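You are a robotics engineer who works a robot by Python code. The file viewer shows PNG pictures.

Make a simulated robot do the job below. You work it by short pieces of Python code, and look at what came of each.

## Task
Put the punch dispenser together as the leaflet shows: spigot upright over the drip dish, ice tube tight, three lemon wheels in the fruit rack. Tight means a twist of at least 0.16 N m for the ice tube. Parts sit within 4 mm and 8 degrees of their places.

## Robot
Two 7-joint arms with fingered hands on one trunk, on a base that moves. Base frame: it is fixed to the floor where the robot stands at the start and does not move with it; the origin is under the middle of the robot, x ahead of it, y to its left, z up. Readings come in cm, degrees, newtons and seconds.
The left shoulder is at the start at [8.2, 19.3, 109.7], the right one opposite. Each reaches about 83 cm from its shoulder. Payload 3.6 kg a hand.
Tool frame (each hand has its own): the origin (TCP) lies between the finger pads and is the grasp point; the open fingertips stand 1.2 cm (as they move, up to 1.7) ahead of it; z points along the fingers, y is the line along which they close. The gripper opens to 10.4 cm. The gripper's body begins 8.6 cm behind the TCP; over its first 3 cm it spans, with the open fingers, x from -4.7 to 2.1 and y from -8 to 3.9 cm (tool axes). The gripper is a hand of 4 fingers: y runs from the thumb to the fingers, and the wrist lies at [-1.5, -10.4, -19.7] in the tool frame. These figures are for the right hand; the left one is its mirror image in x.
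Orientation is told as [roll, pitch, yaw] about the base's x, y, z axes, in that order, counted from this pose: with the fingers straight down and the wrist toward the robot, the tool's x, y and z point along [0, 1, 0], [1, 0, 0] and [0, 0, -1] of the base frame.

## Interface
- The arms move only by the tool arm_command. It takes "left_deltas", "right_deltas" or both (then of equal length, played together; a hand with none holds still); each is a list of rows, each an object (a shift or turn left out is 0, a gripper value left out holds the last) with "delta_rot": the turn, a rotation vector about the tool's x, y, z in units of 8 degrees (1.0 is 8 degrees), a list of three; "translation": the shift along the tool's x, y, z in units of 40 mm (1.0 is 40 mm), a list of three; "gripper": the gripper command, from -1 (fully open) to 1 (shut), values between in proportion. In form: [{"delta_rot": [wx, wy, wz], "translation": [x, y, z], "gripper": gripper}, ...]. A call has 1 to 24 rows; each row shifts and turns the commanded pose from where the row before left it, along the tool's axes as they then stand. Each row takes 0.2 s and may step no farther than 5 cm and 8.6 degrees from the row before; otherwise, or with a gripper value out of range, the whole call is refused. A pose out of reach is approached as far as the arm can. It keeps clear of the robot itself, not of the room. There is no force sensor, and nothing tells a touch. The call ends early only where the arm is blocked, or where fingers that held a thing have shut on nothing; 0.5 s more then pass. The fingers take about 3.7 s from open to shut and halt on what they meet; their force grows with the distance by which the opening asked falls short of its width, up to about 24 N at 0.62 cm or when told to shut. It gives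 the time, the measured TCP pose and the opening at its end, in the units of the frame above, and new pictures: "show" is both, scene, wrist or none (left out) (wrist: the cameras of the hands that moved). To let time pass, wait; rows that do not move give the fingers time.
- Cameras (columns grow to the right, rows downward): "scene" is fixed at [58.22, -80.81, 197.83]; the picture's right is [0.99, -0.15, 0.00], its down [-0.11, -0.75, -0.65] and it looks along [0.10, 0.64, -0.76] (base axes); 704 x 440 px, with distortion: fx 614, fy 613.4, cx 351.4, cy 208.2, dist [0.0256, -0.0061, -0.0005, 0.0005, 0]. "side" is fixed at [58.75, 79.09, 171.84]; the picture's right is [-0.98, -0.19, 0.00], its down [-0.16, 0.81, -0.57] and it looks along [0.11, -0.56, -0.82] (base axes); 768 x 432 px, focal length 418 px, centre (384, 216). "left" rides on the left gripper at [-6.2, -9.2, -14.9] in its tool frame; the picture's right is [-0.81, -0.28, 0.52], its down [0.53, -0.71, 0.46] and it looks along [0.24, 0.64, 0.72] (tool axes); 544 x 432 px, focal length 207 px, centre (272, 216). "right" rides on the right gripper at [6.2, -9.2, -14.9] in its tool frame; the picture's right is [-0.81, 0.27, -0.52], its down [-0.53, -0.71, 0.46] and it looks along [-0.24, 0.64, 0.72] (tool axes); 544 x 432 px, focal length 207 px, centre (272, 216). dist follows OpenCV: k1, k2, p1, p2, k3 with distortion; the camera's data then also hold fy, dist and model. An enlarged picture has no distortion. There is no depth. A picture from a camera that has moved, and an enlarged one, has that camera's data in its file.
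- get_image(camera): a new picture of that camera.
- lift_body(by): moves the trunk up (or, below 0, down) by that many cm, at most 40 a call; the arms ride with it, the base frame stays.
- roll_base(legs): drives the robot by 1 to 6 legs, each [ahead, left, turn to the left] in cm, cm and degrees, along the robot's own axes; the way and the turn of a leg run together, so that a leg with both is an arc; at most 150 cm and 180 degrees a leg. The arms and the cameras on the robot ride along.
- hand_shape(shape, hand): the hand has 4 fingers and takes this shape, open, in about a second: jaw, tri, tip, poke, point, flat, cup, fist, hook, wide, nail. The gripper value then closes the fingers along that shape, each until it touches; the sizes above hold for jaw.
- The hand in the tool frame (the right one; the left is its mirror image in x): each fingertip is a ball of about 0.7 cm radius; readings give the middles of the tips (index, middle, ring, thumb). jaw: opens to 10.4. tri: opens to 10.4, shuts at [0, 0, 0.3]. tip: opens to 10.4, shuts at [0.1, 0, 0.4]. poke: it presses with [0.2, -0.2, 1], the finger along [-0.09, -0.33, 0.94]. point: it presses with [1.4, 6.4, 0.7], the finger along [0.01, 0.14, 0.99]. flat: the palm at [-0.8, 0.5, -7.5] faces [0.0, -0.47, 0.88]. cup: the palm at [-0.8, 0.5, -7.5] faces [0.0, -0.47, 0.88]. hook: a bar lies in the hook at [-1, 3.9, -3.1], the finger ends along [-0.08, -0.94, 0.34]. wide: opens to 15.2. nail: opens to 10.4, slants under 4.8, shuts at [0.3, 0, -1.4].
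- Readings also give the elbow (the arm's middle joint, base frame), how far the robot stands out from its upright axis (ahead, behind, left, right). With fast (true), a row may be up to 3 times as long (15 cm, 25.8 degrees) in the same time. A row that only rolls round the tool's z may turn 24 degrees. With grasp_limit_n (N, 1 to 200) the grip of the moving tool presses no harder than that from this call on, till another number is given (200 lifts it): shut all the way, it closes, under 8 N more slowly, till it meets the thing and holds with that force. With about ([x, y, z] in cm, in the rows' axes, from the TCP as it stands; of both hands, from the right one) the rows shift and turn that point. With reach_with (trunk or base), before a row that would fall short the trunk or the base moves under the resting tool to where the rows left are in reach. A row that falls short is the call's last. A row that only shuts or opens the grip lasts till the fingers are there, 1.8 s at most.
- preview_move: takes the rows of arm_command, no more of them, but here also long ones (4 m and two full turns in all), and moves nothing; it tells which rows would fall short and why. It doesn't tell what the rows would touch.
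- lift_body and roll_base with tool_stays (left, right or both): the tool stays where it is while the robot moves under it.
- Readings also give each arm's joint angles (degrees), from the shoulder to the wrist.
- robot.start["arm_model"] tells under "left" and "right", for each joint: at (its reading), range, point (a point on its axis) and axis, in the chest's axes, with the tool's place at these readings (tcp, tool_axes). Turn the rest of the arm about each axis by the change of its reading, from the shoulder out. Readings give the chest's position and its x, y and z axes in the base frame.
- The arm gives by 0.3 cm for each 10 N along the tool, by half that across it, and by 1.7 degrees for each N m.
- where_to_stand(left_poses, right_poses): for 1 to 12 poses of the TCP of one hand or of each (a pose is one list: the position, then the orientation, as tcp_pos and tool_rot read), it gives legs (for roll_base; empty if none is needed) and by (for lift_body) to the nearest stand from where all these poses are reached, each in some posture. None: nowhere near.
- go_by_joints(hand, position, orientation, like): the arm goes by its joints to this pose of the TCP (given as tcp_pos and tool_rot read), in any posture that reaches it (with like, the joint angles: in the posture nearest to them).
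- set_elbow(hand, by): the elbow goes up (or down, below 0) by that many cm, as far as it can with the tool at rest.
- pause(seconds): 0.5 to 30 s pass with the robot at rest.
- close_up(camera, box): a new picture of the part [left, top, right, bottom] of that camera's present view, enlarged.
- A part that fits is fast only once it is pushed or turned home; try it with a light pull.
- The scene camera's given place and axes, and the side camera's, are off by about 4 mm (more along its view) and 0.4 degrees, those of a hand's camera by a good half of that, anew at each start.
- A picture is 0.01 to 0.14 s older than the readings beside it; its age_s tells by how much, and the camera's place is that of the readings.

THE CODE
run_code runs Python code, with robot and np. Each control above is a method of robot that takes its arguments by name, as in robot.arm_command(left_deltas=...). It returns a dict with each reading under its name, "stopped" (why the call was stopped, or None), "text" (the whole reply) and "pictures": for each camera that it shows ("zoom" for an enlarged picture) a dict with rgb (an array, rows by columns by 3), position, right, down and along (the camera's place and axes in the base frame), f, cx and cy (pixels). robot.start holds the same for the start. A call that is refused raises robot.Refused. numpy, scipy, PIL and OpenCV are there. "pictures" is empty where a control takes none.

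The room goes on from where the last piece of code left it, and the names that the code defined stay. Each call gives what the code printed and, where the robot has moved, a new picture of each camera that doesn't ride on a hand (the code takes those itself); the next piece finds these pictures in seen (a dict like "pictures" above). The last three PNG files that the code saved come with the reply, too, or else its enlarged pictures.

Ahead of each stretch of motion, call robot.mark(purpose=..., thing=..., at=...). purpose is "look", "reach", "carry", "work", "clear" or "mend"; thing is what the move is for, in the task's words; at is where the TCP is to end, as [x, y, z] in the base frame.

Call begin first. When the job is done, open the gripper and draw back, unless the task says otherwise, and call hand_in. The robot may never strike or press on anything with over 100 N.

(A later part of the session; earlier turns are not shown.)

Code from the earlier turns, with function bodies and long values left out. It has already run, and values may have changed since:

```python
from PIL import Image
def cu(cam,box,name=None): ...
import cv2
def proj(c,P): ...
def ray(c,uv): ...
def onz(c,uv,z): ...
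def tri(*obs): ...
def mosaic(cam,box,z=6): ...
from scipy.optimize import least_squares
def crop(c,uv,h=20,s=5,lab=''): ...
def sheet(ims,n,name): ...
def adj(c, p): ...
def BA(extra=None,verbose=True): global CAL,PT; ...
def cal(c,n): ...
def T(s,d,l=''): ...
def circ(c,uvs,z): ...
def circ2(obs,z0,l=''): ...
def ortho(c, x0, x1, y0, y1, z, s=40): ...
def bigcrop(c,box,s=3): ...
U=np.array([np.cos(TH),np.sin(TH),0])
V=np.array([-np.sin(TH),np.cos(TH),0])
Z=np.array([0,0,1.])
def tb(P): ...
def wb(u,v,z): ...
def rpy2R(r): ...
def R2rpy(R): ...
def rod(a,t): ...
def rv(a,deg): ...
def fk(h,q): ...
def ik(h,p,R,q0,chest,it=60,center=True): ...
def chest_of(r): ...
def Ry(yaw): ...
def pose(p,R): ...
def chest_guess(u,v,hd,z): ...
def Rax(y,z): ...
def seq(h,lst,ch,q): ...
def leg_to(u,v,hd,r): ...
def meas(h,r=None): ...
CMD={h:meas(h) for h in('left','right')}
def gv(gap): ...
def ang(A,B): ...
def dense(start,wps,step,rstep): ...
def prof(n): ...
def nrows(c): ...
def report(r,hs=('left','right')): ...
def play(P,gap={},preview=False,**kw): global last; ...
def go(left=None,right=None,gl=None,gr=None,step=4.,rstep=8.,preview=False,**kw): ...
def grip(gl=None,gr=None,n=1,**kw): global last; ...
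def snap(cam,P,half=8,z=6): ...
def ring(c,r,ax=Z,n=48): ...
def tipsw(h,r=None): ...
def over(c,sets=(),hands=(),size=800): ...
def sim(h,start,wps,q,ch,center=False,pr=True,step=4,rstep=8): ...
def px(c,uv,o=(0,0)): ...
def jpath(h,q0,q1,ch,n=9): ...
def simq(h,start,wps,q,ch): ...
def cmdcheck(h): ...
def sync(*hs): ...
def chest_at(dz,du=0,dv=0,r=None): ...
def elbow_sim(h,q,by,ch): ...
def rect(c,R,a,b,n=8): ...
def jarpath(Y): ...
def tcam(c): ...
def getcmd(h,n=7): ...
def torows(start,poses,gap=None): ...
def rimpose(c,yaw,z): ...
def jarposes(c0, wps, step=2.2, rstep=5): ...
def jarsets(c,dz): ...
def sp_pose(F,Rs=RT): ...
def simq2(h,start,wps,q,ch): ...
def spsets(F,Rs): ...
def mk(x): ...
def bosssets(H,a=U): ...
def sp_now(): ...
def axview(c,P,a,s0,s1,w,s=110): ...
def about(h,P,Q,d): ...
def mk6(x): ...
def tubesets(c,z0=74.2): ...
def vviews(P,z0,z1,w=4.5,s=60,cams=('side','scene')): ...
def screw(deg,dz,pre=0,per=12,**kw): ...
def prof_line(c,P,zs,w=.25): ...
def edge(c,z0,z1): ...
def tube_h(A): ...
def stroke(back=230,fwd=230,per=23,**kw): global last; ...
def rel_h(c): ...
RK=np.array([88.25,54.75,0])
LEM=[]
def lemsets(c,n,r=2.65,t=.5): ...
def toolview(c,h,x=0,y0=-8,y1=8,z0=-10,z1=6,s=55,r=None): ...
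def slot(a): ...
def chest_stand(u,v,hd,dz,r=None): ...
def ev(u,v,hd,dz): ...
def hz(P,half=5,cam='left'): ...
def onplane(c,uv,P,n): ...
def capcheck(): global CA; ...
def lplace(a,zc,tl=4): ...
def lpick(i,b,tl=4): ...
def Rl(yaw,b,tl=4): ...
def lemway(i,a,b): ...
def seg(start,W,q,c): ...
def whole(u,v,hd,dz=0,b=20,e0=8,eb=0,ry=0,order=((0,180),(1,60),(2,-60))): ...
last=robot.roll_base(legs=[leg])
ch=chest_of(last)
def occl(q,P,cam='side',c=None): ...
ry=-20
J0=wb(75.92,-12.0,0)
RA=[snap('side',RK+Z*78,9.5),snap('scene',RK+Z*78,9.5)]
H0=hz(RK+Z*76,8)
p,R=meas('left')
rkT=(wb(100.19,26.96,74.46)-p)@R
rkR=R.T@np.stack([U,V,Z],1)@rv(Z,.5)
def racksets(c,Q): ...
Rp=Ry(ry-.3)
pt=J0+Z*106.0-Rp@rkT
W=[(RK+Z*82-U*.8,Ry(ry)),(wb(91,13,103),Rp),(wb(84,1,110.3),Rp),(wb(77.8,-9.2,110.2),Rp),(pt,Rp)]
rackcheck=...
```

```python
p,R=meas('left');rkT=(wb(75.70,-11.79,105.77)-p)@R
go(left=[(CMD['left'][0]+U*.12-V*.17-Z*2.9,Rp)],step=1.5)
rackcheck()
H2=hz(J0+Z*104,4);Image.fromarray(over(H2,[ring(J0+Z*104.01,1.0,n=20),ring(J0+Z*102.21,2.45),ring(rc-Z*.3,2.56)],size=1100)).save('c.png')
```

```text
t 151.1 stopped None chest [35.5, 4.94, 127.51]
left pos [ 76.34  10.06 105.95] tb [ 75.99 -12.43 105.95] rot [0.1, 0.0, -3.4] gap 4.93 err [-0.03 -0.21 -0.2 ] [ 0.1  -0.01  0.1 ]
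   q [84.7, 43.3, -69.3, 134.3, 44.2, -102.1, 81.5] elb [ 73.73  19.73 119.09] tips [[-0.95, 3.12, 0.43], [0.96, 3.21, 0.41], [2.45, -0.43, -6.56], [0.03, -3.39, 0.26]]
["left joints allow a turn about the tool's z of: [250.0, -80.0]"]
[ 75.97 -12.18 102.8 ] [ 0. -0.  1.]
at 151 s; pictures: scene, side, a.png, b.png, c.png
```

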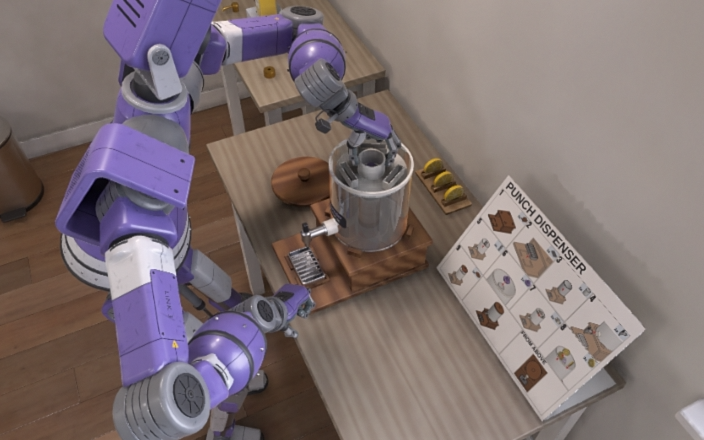

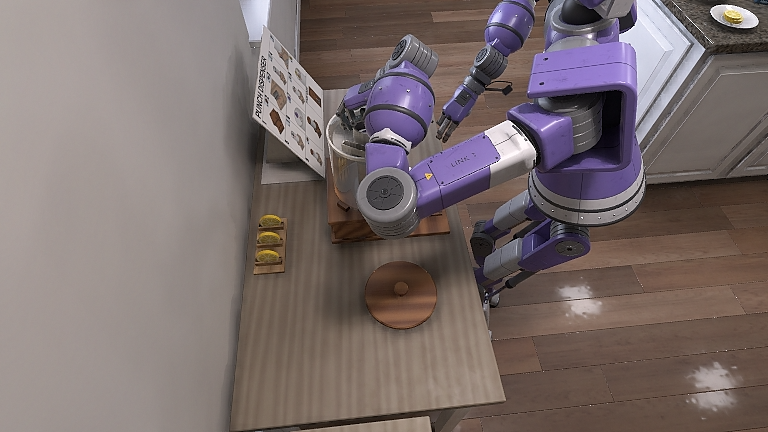

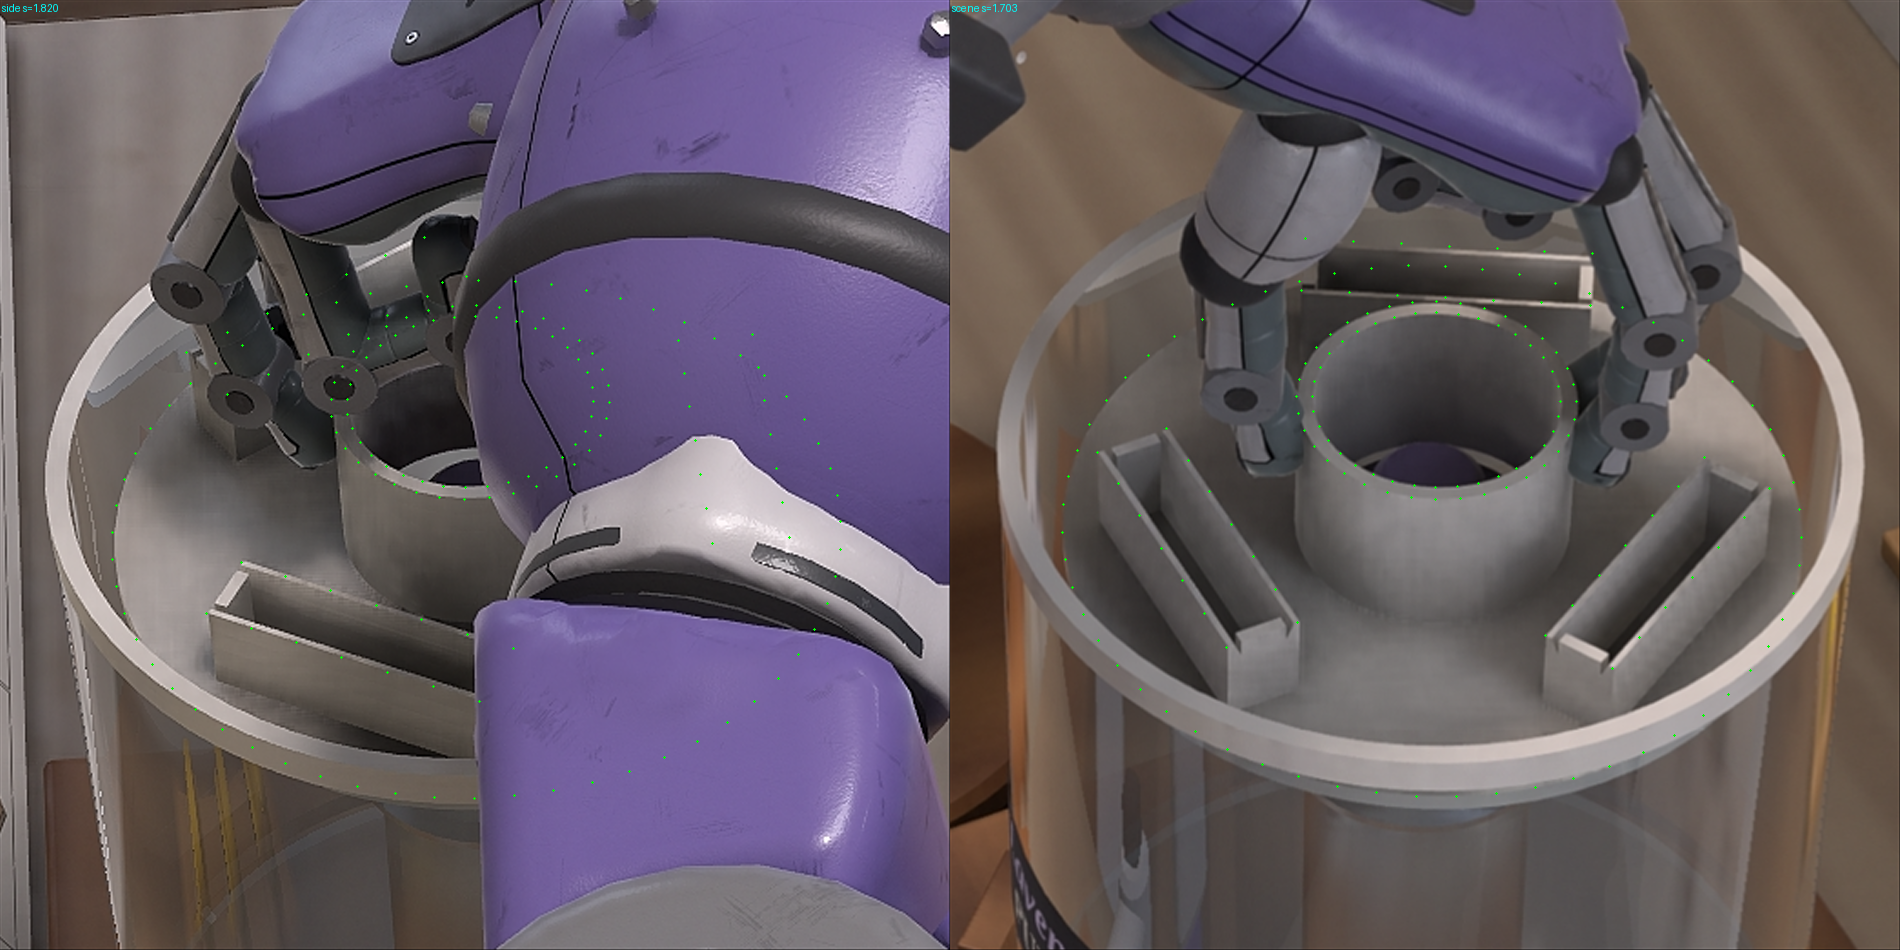

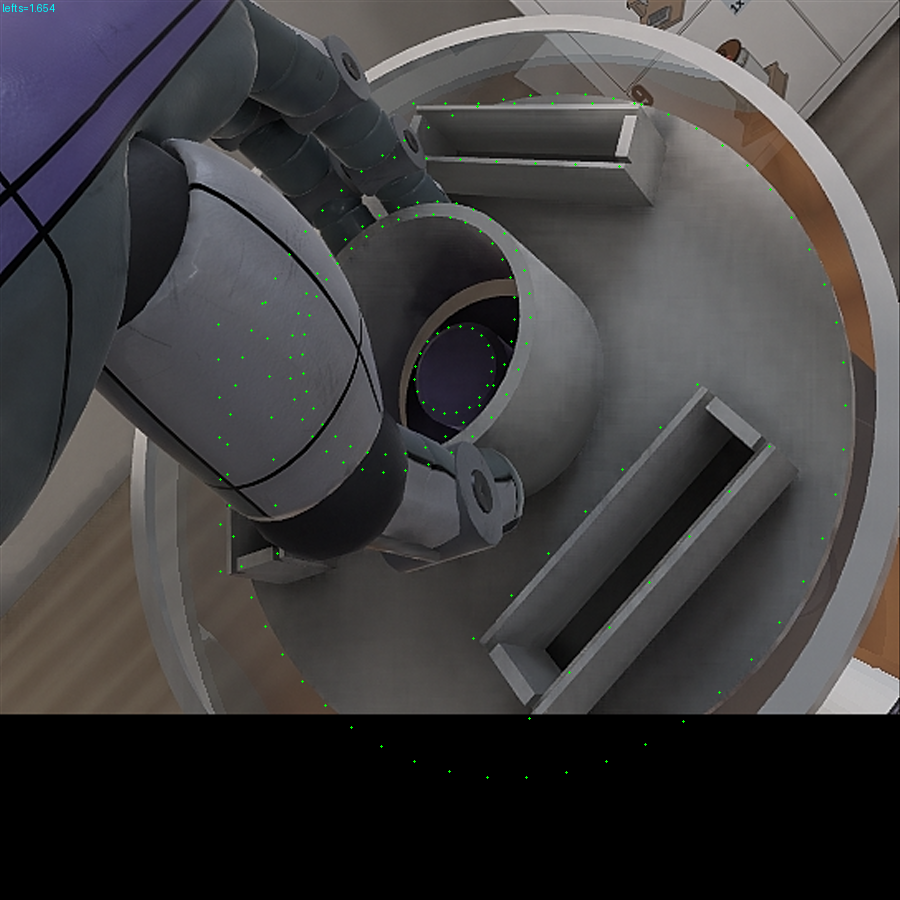

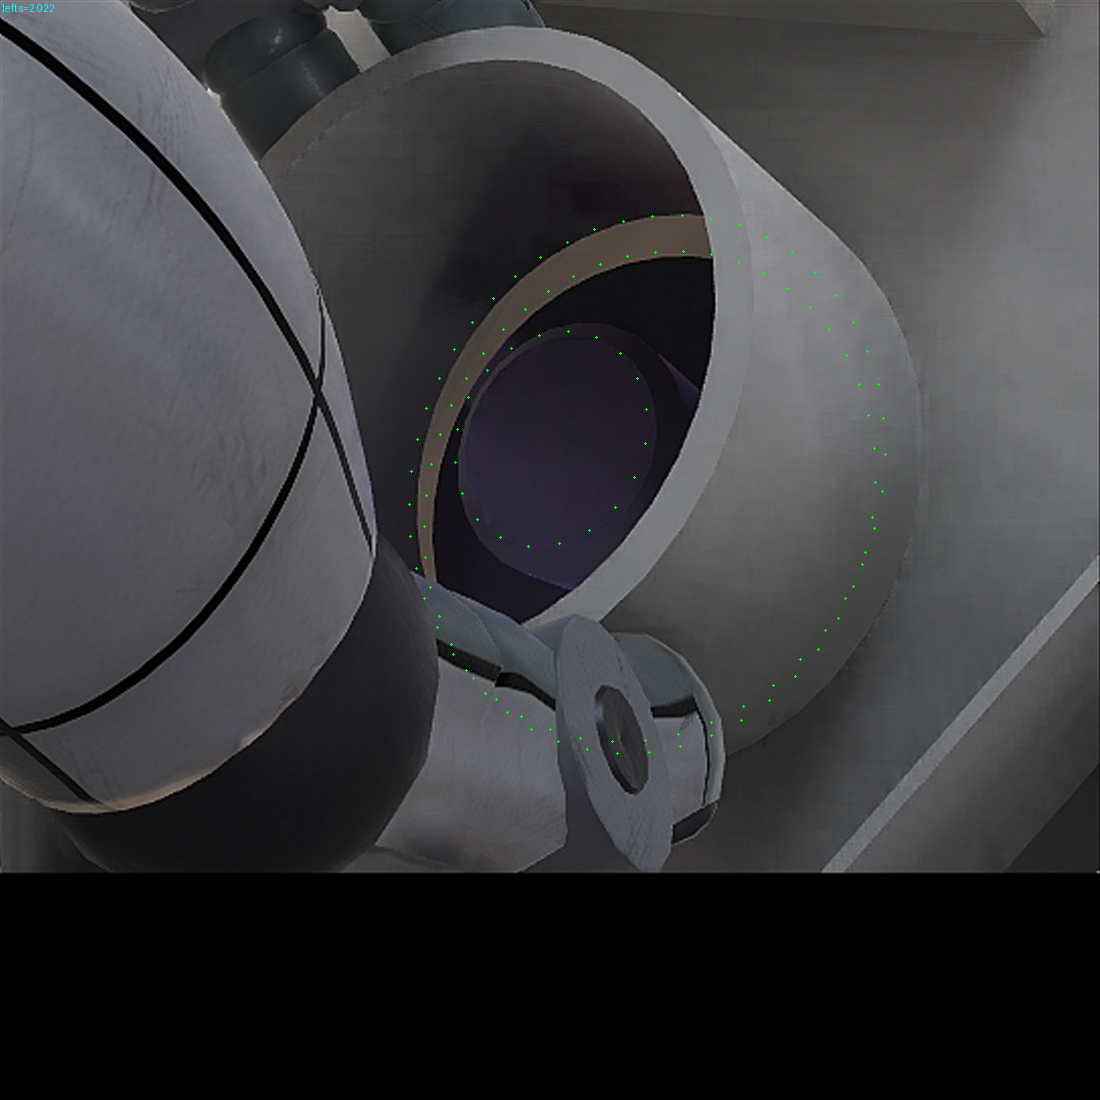

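```python
go(left=[(CMD['left'][0]-U*.07+V*.16-Z*.05,Rp)])
p,R=meas('left');rc=p+R@rkT;print(tb(rc))
H2=hz(J0+Z*104,4);Image.fromarray(over(H2,[ring(J0+Z*104.01,1.0,n=20),ring(J0+Z*102.21,2.45),ring(rc-Z*.3,2.56)],size=1100)).save('c.png')
```

```text
t 151.7 stopped None chest [35.5, 4.94, 127.51]
left pos [ 76.3   10.39 106.05] tb [ 76.05 -12.11 106.05] rot [0.0, 0.0, -3.4] gap 4.93 err [ 0.05 -0.01 -0.05] [0.  0.  0.1]
   q [84.6, 43.7, -69.1, 134.6, 44.3, -102.0, 81.4] elb [ 73.88  20.03 118.61] tips [[-0.95, 3.12, 0.43], [0.96, 3.21, 0.41], [2.45, -0.43, -6.56], [0.03, -3.39, 0.26]]
["left joints allow a turn about the tool's z of: [250.0, -80.0]"]
[ 76.02 -11.86 102.9 ]
at 152 s; pictures: scene, side, c.png
```

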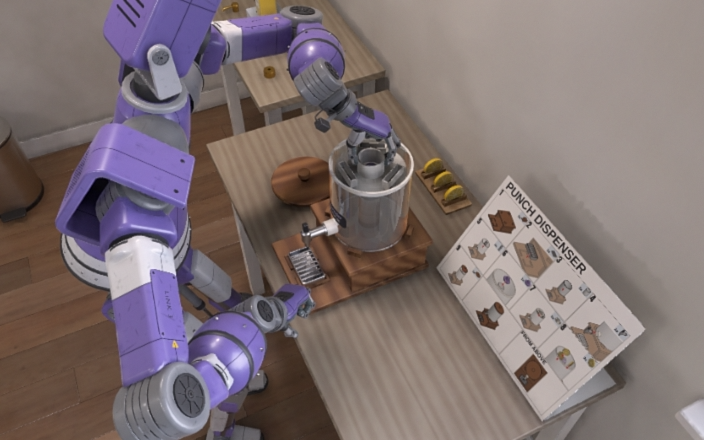

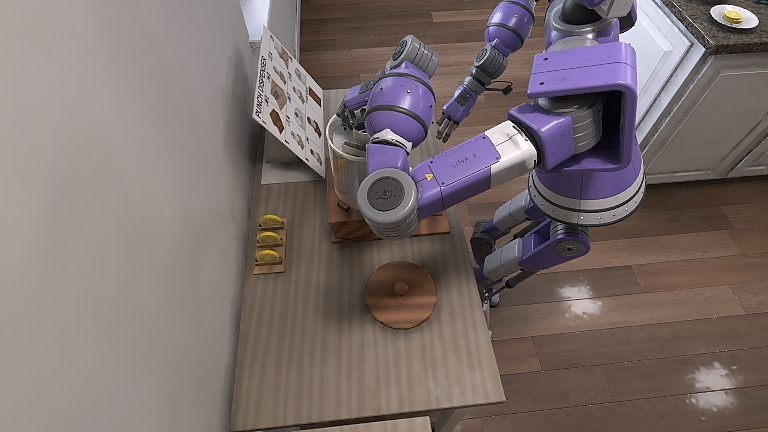

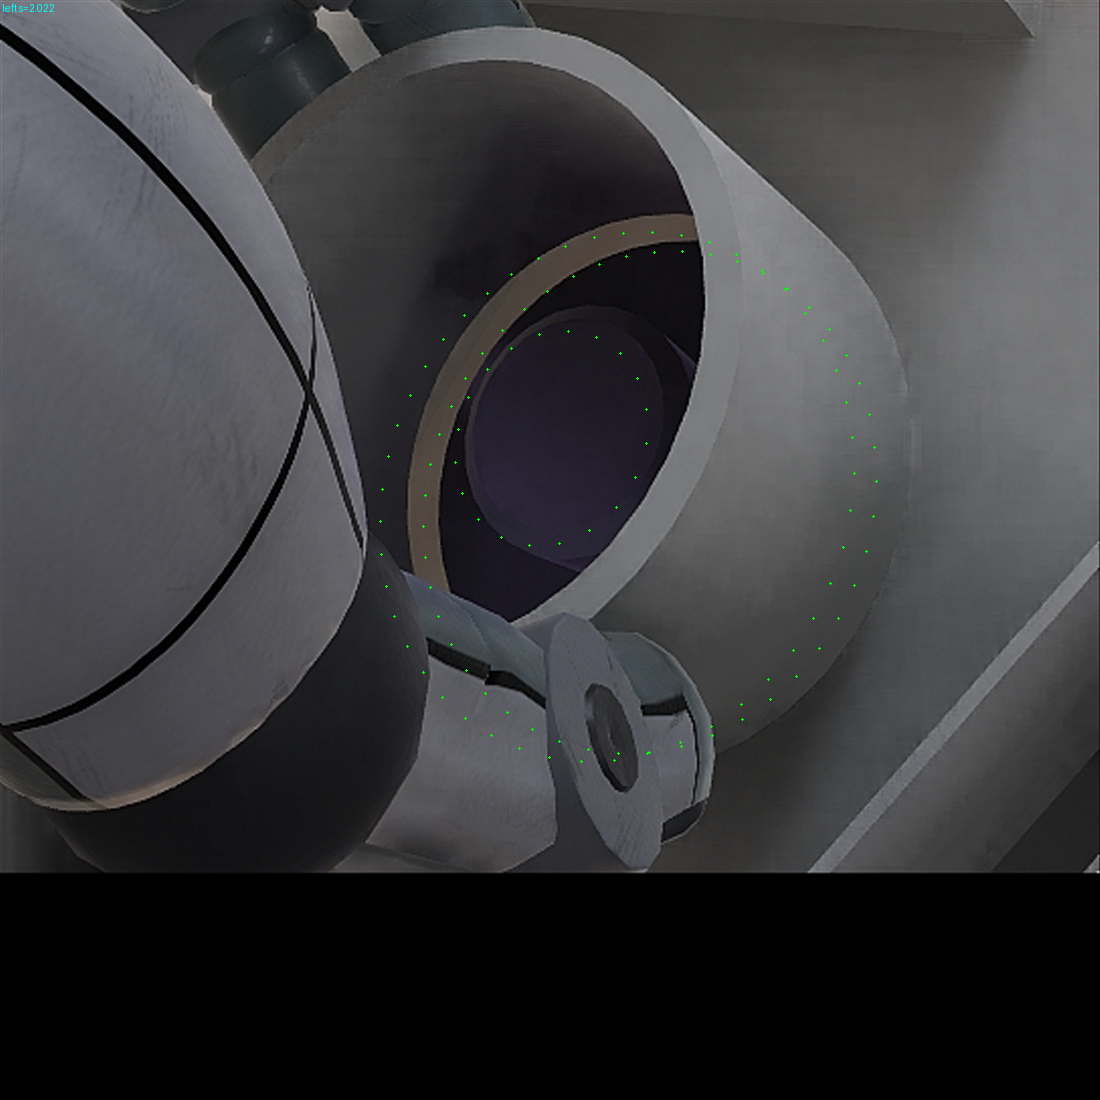

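```python
from scipy.ndimage import map_coordinates,gaussian_filter
def edgefit(cams,fn,x0,rng,n=9,sig=1.2,wts=None):
    # maximise gradient across model curves; fn(x)-> per camera list of (N,3) polylines
    G=[]
    for c in cams:
        g=np.log(c['rgb'].astype(float)+12);G.append([np.stack([gaussian_filter(g[...,k],sig,order=o) for k in range(3)]) for o in((0,1),(1,0))])
    def sc(x):
        t=0
        for c,(gx,gy),L in zip(cams,G,fn(x)):
            for P in L:
                uv=proj(c,P);d=np.gradient(uv,axis=0);d/=np.linalg.norm(d,axis=1,keepdims=True)
                v=np.stack([map_coordinates(gx[k],uv.T[::-1],order=1)*d[:,1]-map_coordinates(gy[k],uv.T[::-1],order=1)*d[:,0] for k in range(3)])
                t+=np.sqrt(np.linalg.norm(v,axis=0)).sum()
        return t
    import itertools
    from scipy.optimize import minimize
    X=[np.array(x0)+np.array(a) for a in itertools.product(*[np.linspace(-r,r,n) for r in rng])]
    b=max(X,key=sc);return minimize(lambda x:-sc(x),b,method='Nelder-Mead',options=dict(xatol=.003,fatol=1e-3,initial_simplex=np.vstack([b,b+np.diag(rng)/n]))).x
RA=[snap('side',rc+Z*2,8),snap('scene',rc+Z*2,8)]
x=edgefit(RA,lambda x:[[ring(x+Z*3.6,2.89,n=90),ring(x+Z*3.6,2.56,n=90)]]*2,rc,[.25]*3,n=7);print('hub',tb(x))
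x2=edgefit(RA,lambda x:[[ring(x,7.79,n=150)]]*2,rc,[.25]*3,n=7);print('disc',tb(x2))
im=H2['rgb'].astype(int);m=((im[...,0]-im[...,2]>12)&(im[...,0]>60)).astype(np.uint8);m[:90]=0;m[:,:190]=0;m[300:]=0;m[:,350:]=0
cn=max(cv2.findContours(m,cv2.RETR_EXTERNAL,cv2.CHAIN_APPROX_NONE)[0],key=len)[:,0].astype(float);cn=cn[(cn[:,0]<335)&(cn[:,1]<275)]
zb=x[2]-.3
Pc=onz(H2,cn,102.21)[:,:2];Pb=onz(H2,cn,zb)[:,:2]
c0=least_squares(lambda c:np.linalg.norm(Pc-c,axis=1)-2.6,J0[:2]).x;inn=np.linalg.norm(Pc-c0,axis=1)<2.6
a=least_squares(lambda c:np.linalg.norm(Pc[inn]-c,axis=1)-2.45,J0[:2]);b=least_squares(lambda c:np.linalg.norm(Pb[~inn]-c,axis=1)-2.56,J0[:2])
print('cap',tb([*a.x,0]),a.fun.std(),'bore',tb([*b.x,0]),b.fun.std(),'bore-cap',tb([*(b.x-a.x),0]))
```

```text
hub [ 75.93 -12.02 102.91]
disc [ 75.87 -12.09 102.89]
cap [ 75.91 -12.18   0.  ] 0.008679297326067736 bore [ 75.81 -12.23   0.  ] 0.06394156896841001 bore-cap [-0.11 -0.05  0.  ]
at 152 s; pictures: 1260_zoom.png, 1263_zoom.png, 1264_zoom.png
```

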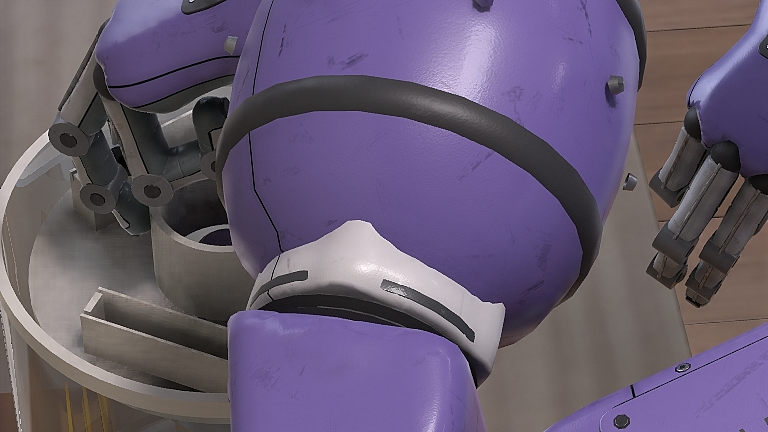

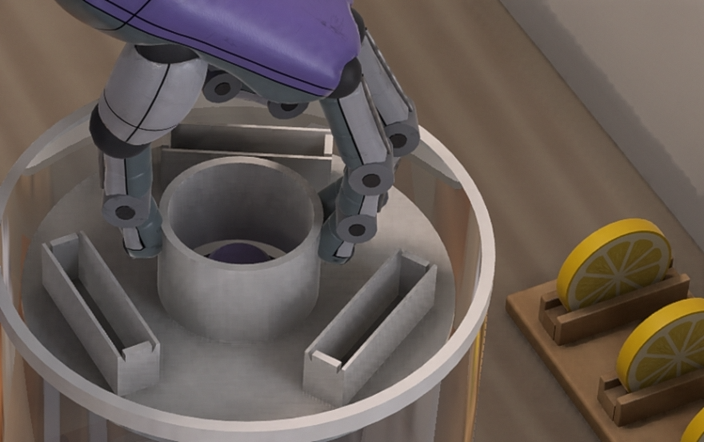

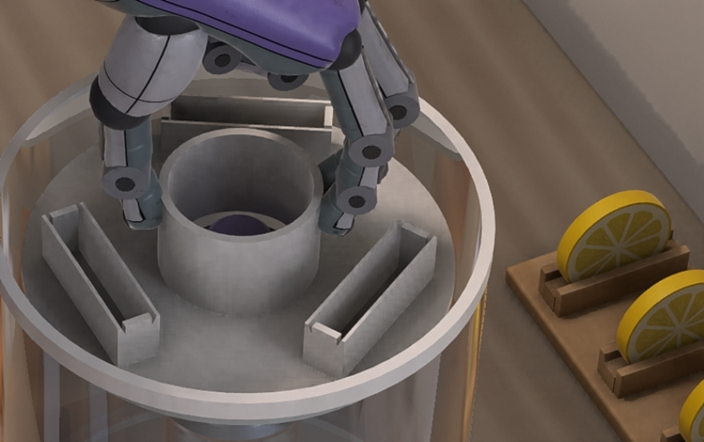

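```python
p1=CMD['left'][0]+U*.04+V*.04
play({'left':[(p1-Z*d,Rp) for d in(.3,.7,1.2)]})
def rackfit():
    global RA,rc
    p,R=meas('left');rc=p+R@rkT
    RA=[snap('side',rc+Z*2,10),snap('scene',rc+Z*2,10)]
    x=edgefit(RA,lambda x:[[ring(x+Z*3.6,2.89,n=90),ring(x+Z*3.6,2.56,n=90)]]*2,rc,[.25]*3,n=5);print('hub',tb(x))
    x2=edgefit(RA,lambda x:[[ring(x,7.79,n=150)]]*2,rc,[.25]*3,n=5);print('disc',tb(x2))
    sheet([over(RA[1],racksets(x,R@rkR),size=900),over(hz(J0+Z*103,5),size=900)],2,'a.png')
rackfit()
```

```text
t 152.7 stopped None chest [35.5, 4.94, 127.51]
left pos [ 76.26  10.4  104.94] tb [ 76.01 -12.09 104.94] rot [0.0, -0.1, -3.4] gap 4.93 err [-0.02 -0.05  0.04] [-0.01 -0.1   0.1 ]
   q [83.3, 44.1, -70.0, 134.5, 42.4, -100.9, 81.3] elb [ 73.65  20.43 118.07] tips [[-0.95, 3.12, 0.43], [0.96, 3.21, 0.41], [2.45, -0.43, -6.56], [0.03, -3.39, 0.26]]
["left joints allow a turn about the tool's z of: [250.0, -80.0]"]
hub [ 75.94 -12.03 102.02]
disc [ 75.97 -12.04 101.69]
at 153 s; pictures: scene, side, a.png
```

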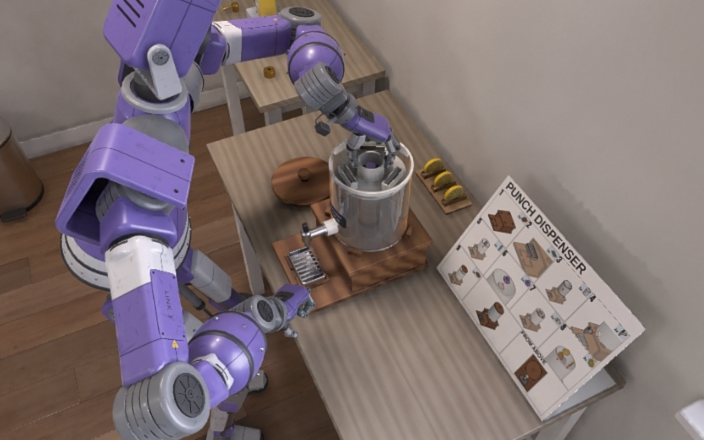

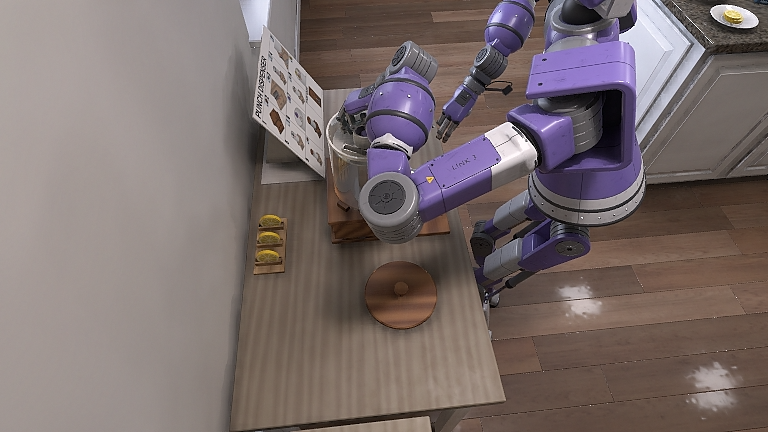

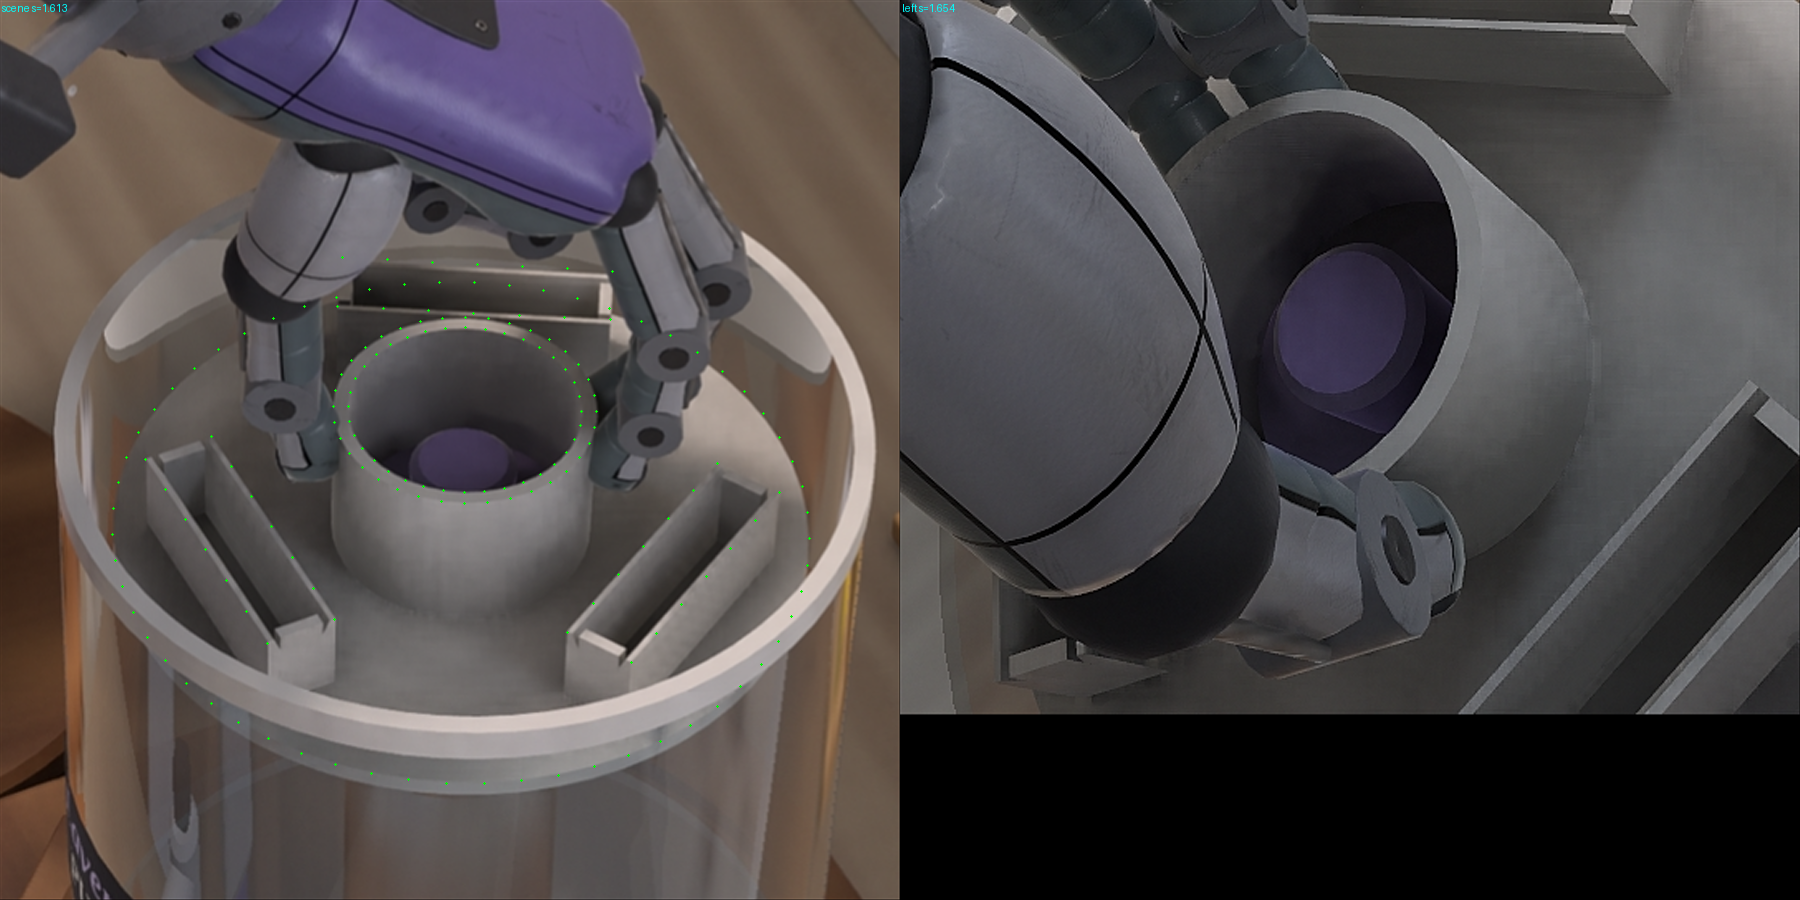

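```python
play({'left':[(p1-Z*d,Rp) for d in(2,3.2,4.4,5.3,5.9,6.3)]})
rackfit()
Image.fromarray(over(RA[0],racksets(J0+Z*96.9,meas('left')[1]@rkR),size=900)).save('b.png')
```

```text
t 154.2 stopped None chest [35.45, 4.92, 127.52]
left pos [76.29 10.64 99.86] tb [ 76.11 -11.86  99.86] rot [0.0, -0.1, -3.4] gap 4.9 err [0.01 0.19 0.06] [-0.01 -0.1   0.1 ]
   q [77.0, 44.9, -74.1, 132.7, 33.6, -95.6, 81.6] elb [ 72.33  21.2  115.53] tips [[-0.95, 3.12, 0.43], [0.91, 3.17, 0.4], [2.45, -0.43, -6.56], [-0.06, -3.41, 0.27]]
["left joints allow a turn about the tool's z of: [250.0, -80.0]"]
hub [ 76.06 -11.74  96.6 ]
disc [ 75.95 -11.55  96.85]
at 154 s; pictures: scene, side, a.png, b.png
```

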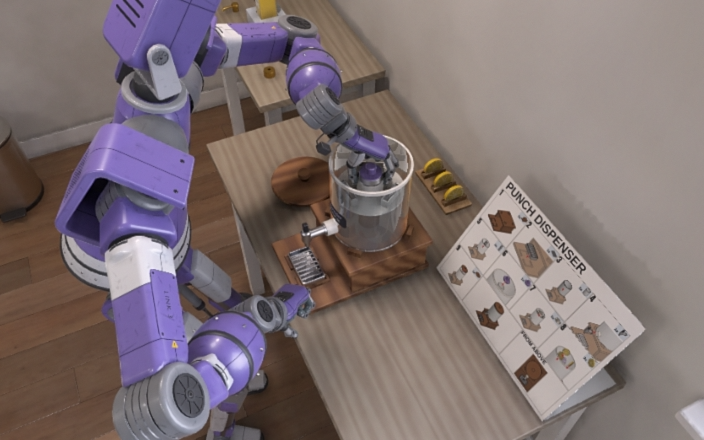

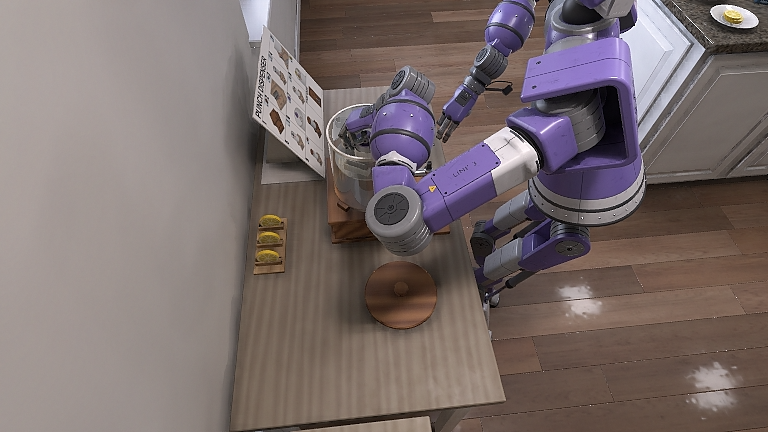

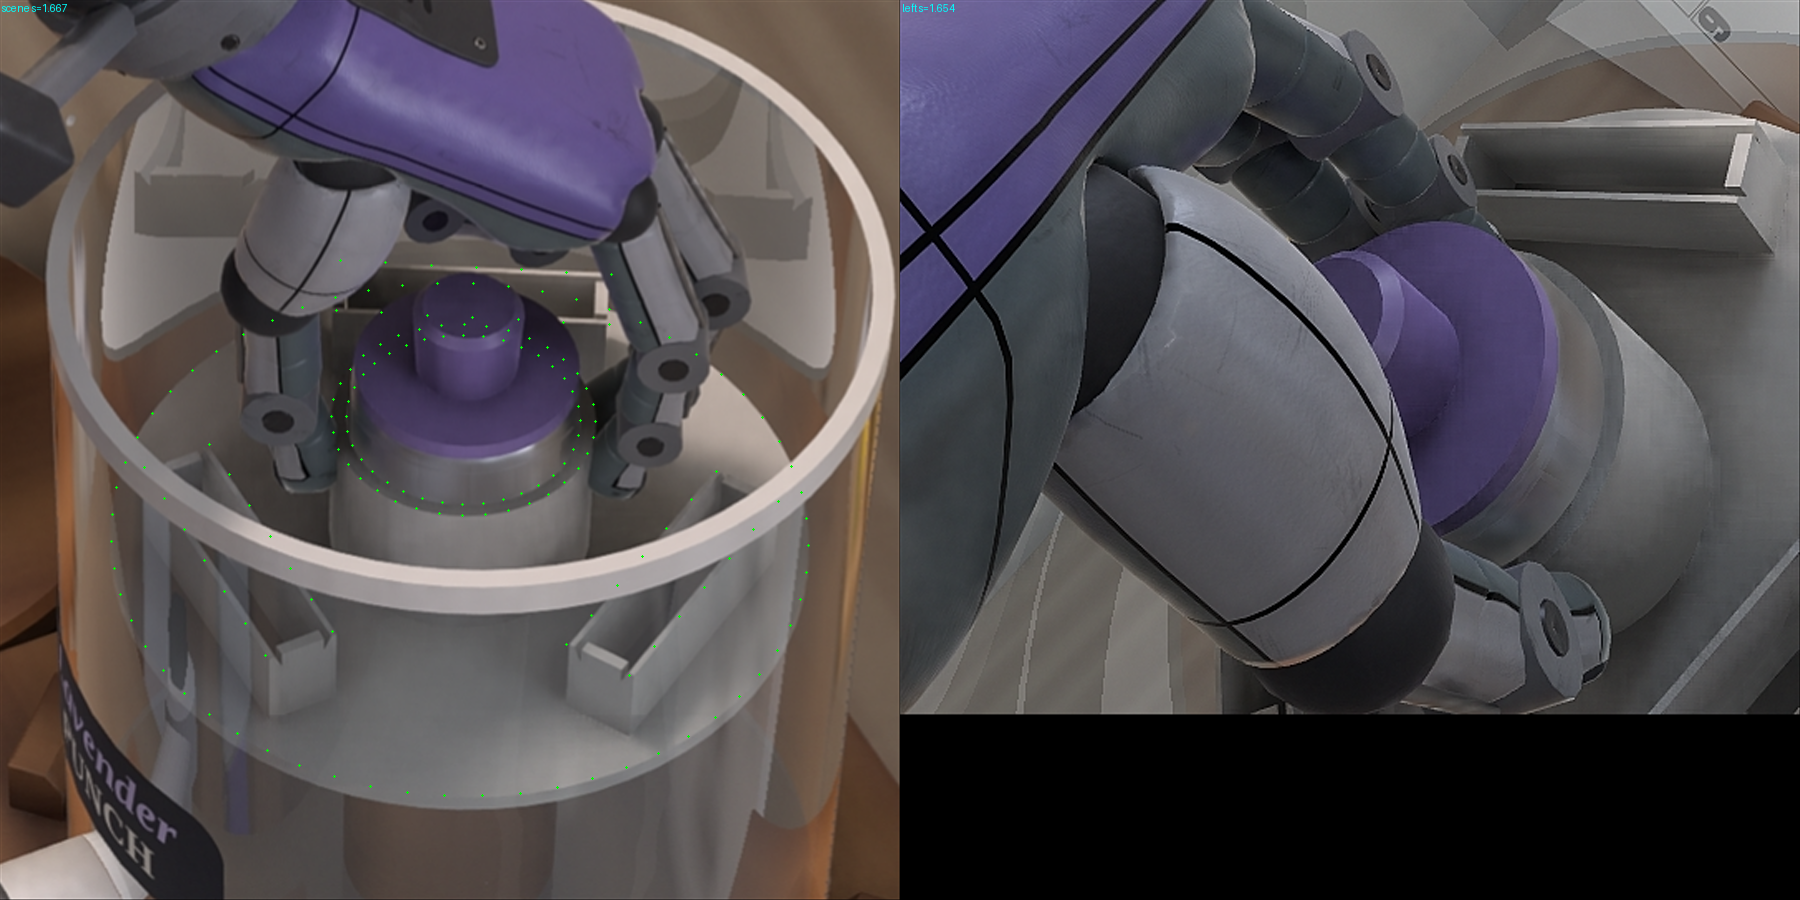

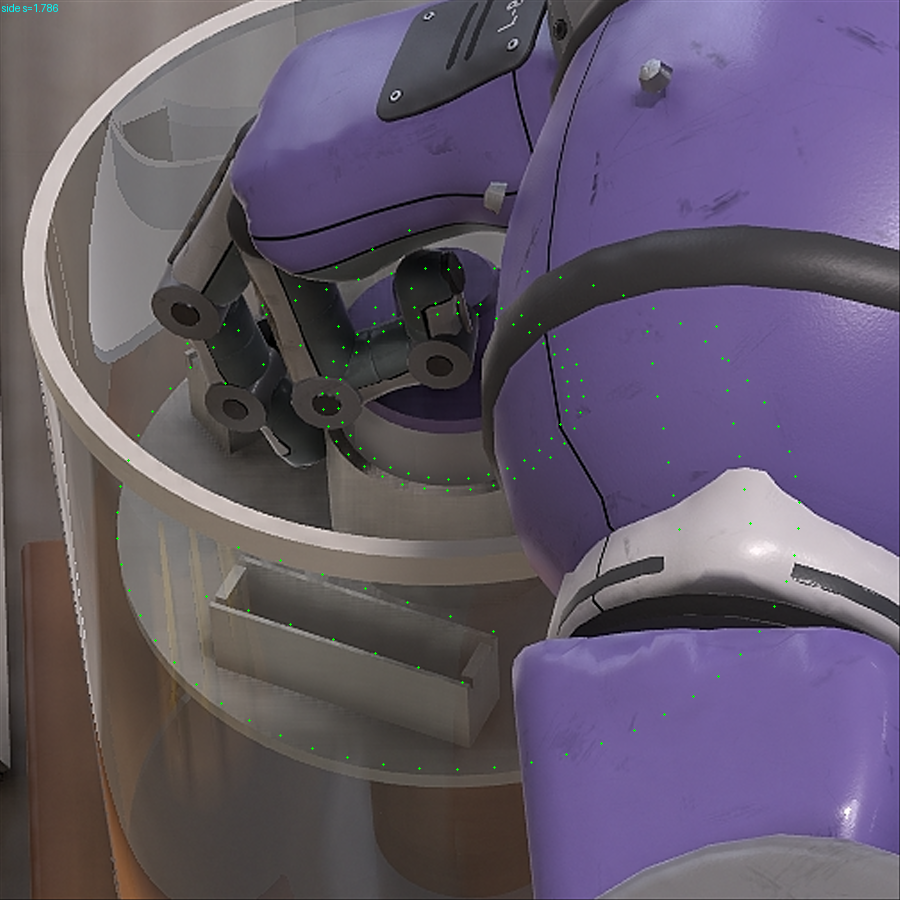

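```python
c0_=snap('scene',J0+Z*99,10)
robot.mark(purpose='work',thing='fruit rack (seat it on the flange)',at=[float(a) for a in p1-Z*6.5])
play({'left':[(p1-Z*d,Rp) for d in(6.55,6.75)]})
c1_=snap('scene',J0+Z*99,10)
def shift(c0,c1,P,w=1.5):
    uv=proj(c0,P).astype(int);s=c0['f']/((P-c0['position'])@c0['along']);r=int(w*s)
    g=lambda c:cv2.cvtColor(c['rgb'],cv2.COLOR_RGB2GRAY).astype(np.float32)[uv[1]-r:uv[1]+r,uv[0]-r:uv[0]+r]
    M=np.eye(2,3,dtype=np.float32);cv2.findTransformECC(g(c0),g(c1),M,cv2.MOTION_TRANSLATION);return M[:,2]/s
print('slot end',shift(c0_,c1_,J0+wb(-5.5,-3,97.8),1.2),'slot2',shift(c0_,c1_,J0+wb(.15,-6.3,97.8),1.2),'cap',shift(c0_,c1_,J0+Z*102.5,1.3),'hand',shift(c0_,c1_,J0+wb(-3,1,112),1.))
sheet([over(c,size=900) for c in(c0_,c1_)],2,'a.png')
```

```text
t 154.8 stopped None chest [35.37, 4.92, 127.51]
left pos [76.28 10.57 99.81] tb [ 76.08 -11.93  99.81] rot [-0.1, -0.3, -3.5] gap 4.98 err [0.   0.12 0.46] [-0.12 -0.29 -0.  ]
   q [76.7, 45.0, -74.1, 132.6, 33.2, -95.3, 81.6] elb [ 72.3   21.17 115.61] tips [[-0.95, 3.12, 0.43], [0.91, 3.17, 0.4], [2.45, -0.43, -6.56], [-0.05, -3.52, 0.3]]
["left joints allow a turn about the tool's z of: [250.0, -80.0]"]
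Traceback (most recent call last):
  File "code106", line 9, in <module>
    print('slot end',shift(c0_,c1_,J0+wb(-5.5,-3,97.8),1.2),'slot2',shift(c0_,c1_,J0+wb(.15,-6.3,97.8),1.2),'cap',shift(c0_,c1_,J0+Z*102.5,1.3),'hand',shift(c0_,c1_,J0+wb(-3,1,112),1.))
                                                                                                                                                       ~~~~~^^^^^^^^^^^^^^^^^^^^^^^^^^^^
  File "code106", line 8, in shift
    M=np.eye(2,3,dtype=np.float32);cv2.findTransformECC(g(c0),g(c1),M,cv2.MOTION_TRANSLATION);return M[:,2]/s
                                   ~~~~~~~~~~~~~~~~~~~~^^^^^^^^^^^^^^^^^^^^^^^^^^^^^^^^^^^^^^
cv2.error: OpenCV(4.12.0) /io/opencv/modules/video/src/ecc.cpp:374: error: (-215:Assertion failed) !src.empty() in function 'findTransformECC'
at 155 s; pictures: scene, side, 1292_zoom.png, 1296_zoom.png, 1297_zoom.png
```

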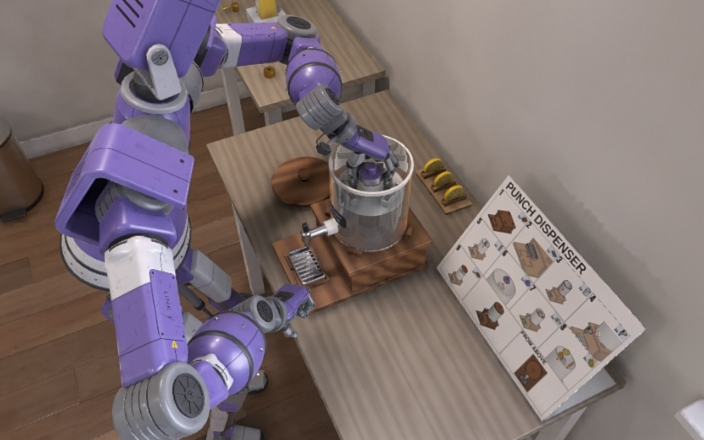

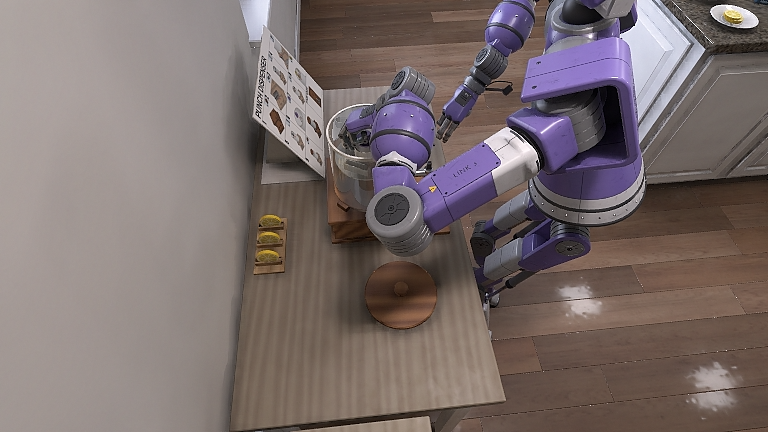

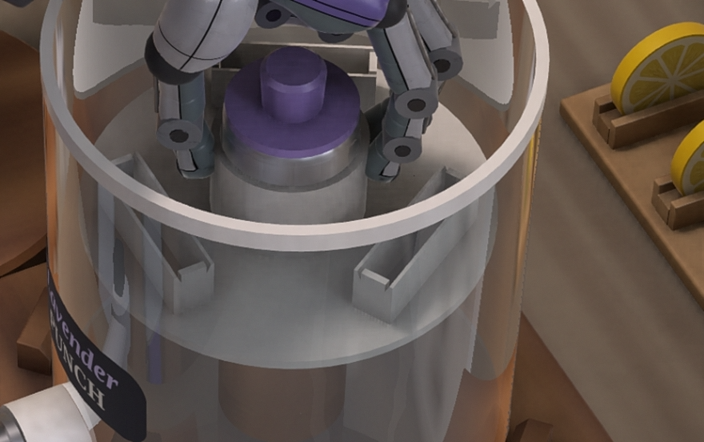

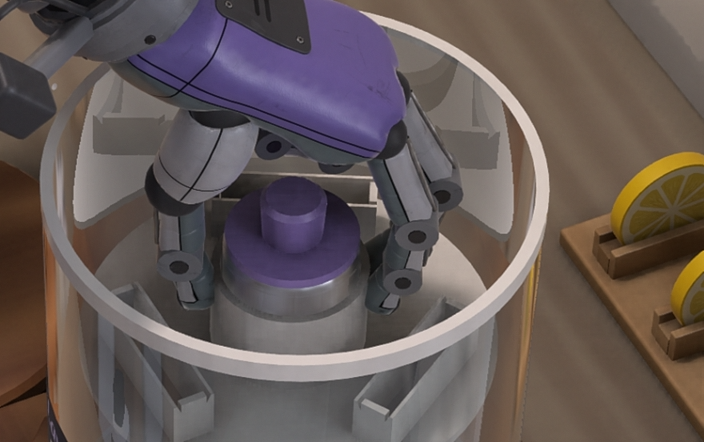

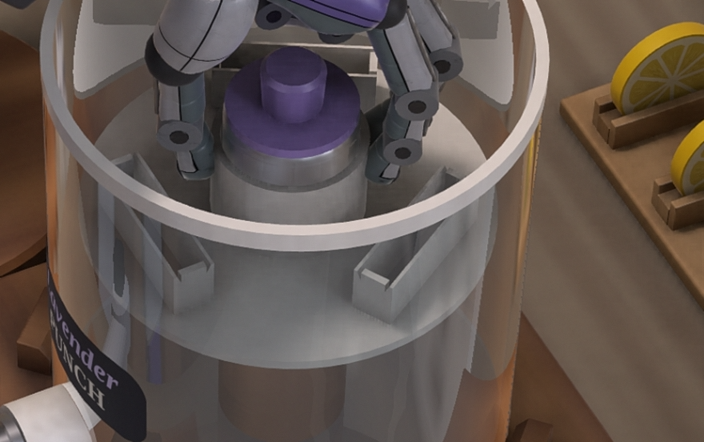

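```python
def clear(q,c=None):
    c=c or ch;t,R,Pj,_=fk('left',q);Pw=c[0]+Pj@c[1].T;p=c[0]+c[1]@t;R=c[1]@R
    sp=[('elb',Pw[3],6.5),('wr',Pw[5],5)]+[('fa',Pw[5]+(Pw[3]-Pw[5])*a,r) for a,r in((.25,5.5),(.4,6.5),(.55,5.5),(.75,4.5))]+[('cam',p+R@[-6.2,-9.2,-14.9],3),('heel',p+R@[1.5,-6,-11],3.5)]
    out=[]
    for n,s,r in sp:
        dr=np.linalg.norm((s-J0)[:2])-9;dz=s[2]-105
        out.append((round((np.hypot(dr,dz) if dz>0 else dr)-r,1),n+'-jar'));out.append((round(110-tb(s)[0]-r,1),n+'-wall'))
    return min(out)
def chk(W,start=None,q=None,pr=False,step=4.5,rstep=8):
    o=sim('left',start or CMD['left'],W,np.array(last['left_joint angles']) if q is None else q,ch,pr=pr,step=step,rstep=rstep);o=np.array(o)
    print(len(o),'rows; end',np.round(o[-1]),'min',np.round(o.min(0)),'max',np.round(o.max(0)),min(clear(q) for q in o));return o[-1]
BT=22
pk,Rk=lpick(0,BT)
W=[(J0+Z*105,Ry(-22)),(wb(79,-10,108.3),Rl(-30,2)),(wb(91,-1,103),Rl(-58,11)),(pk-Rk[:,2]*8,Rl(-86,BT-1)),(pk-Rk[:,2]*2.3,Rk)]
q=chk(W+[(pk,Rk)],pr=True);print(occl(q,LEM[0]),occl(q,LEM[0],'scene'))
go(left=W+[(pk,Rk)],preview=True)
```

```text
[ 79  45 -73 134  36 -97  81] e 0.0 m 10 tcp [ 76. -12. 101.] elb [ 73.  21. 116.] wr [ 67.  -7. 121.]
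[  83   45  -68  135   44 -100   78] e 0.0 m 9 tcp [ 76. -12. 106.] elb [ 74.  21. 118.] wr [ 67.  -7. 125.]
[ 87  50 -64 131  53 -94  66] e 0.0 m 13 tcp [ 79. -10. 108.] elb [ 73.  23. 121.] wr [ 71.  -4. 128.]
[ 86  56 -63 128  56 -84  53] e 0.0 m 16 tcp [ 82.  -8. 108.] elb [ 72.  26. 121.] wr [ 74.  -2. 128.]
[ 83  62 -63 123  58 -74  39] e 0.0 m 21 tcp [ 85.  -6. 107.] elb [ 70.  29. 121.] wr [ 77.   2. 127.]
[ 81  66 -64 118  61 -64  24] e 0.0 m 26 tcp [ 88.  -3. 105.] elb [ 69.  31. 122.] wr [ 80.   5. 125.]
[ 79  68 -65 111  66 -56   9] e 0.0 m 33 tcp [ 91.  -1. 103.] elb [ 68.  32. 122.] wr [ 83.   7. 123.]
[ 78  67 -66 104  71 -50  -7] e 0.0 m 40 tcp [ 93.   0. 101.] elb [ 68.  32. 121.] wr [ 86.   9. 120.]
[ 75  65 -68  96  76 -45 -22] e 0.0 m 48 tcp [95.  1. 97.] elb [ 68.  31. 120.] wr [ 88.  10. 117.]
[ 73  62 -69  88  82 -41 -37] e 0.0 m 56 tcp [97.  2. 93.] elb [ 69.  30. 118.] wr [ 90.  11. 113.]
[ 71  58 -69  78  89 -38 -54] e 0.0 m 66 tcp [98.  2. 90.] elb [ 69.  28. 117.] wr [ 92.  11. 109.]
[ 68  52 -68  66  97 -38 -72] e 0.0 m 64 tcp [100.   3.  86.] elb [ 70.  26. 115.] wr [ 94.  12. 105.]
[ 67  45 -65  52 103 -40 -88] e 0.0 m 50 tcp [102.   3.  82.] elb [ 71.  22. 112.] wr [ 95.  12. 101.]
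[ 67  40 -63  42 106 -41 -96] e 0.0 m 40 tcp [102.   3.  80.] elb [ 71.  20. 111.] wr [ 96.  12. 100.]
14 rows; end [ 67.  40. -63.  42. 106. -41. -96.] min [  67.   40.  -73.   42.   36. -100.  -96.] max [ 87.  68. -63. 135. 106. -38.  81.] (np.float64(4.5), 'heel-jar')
-0.7 16.3
15 rows: every row is in reach
left fingertips at the last pose, as now bent (base frame): [[97.4, 29.5, 79.1], [99.0, 30.0, 79.8], [97.0, 32.5, 87.1], [96.1, 36.0, 79.9]]
at 155 s; pictures: scene, side
```

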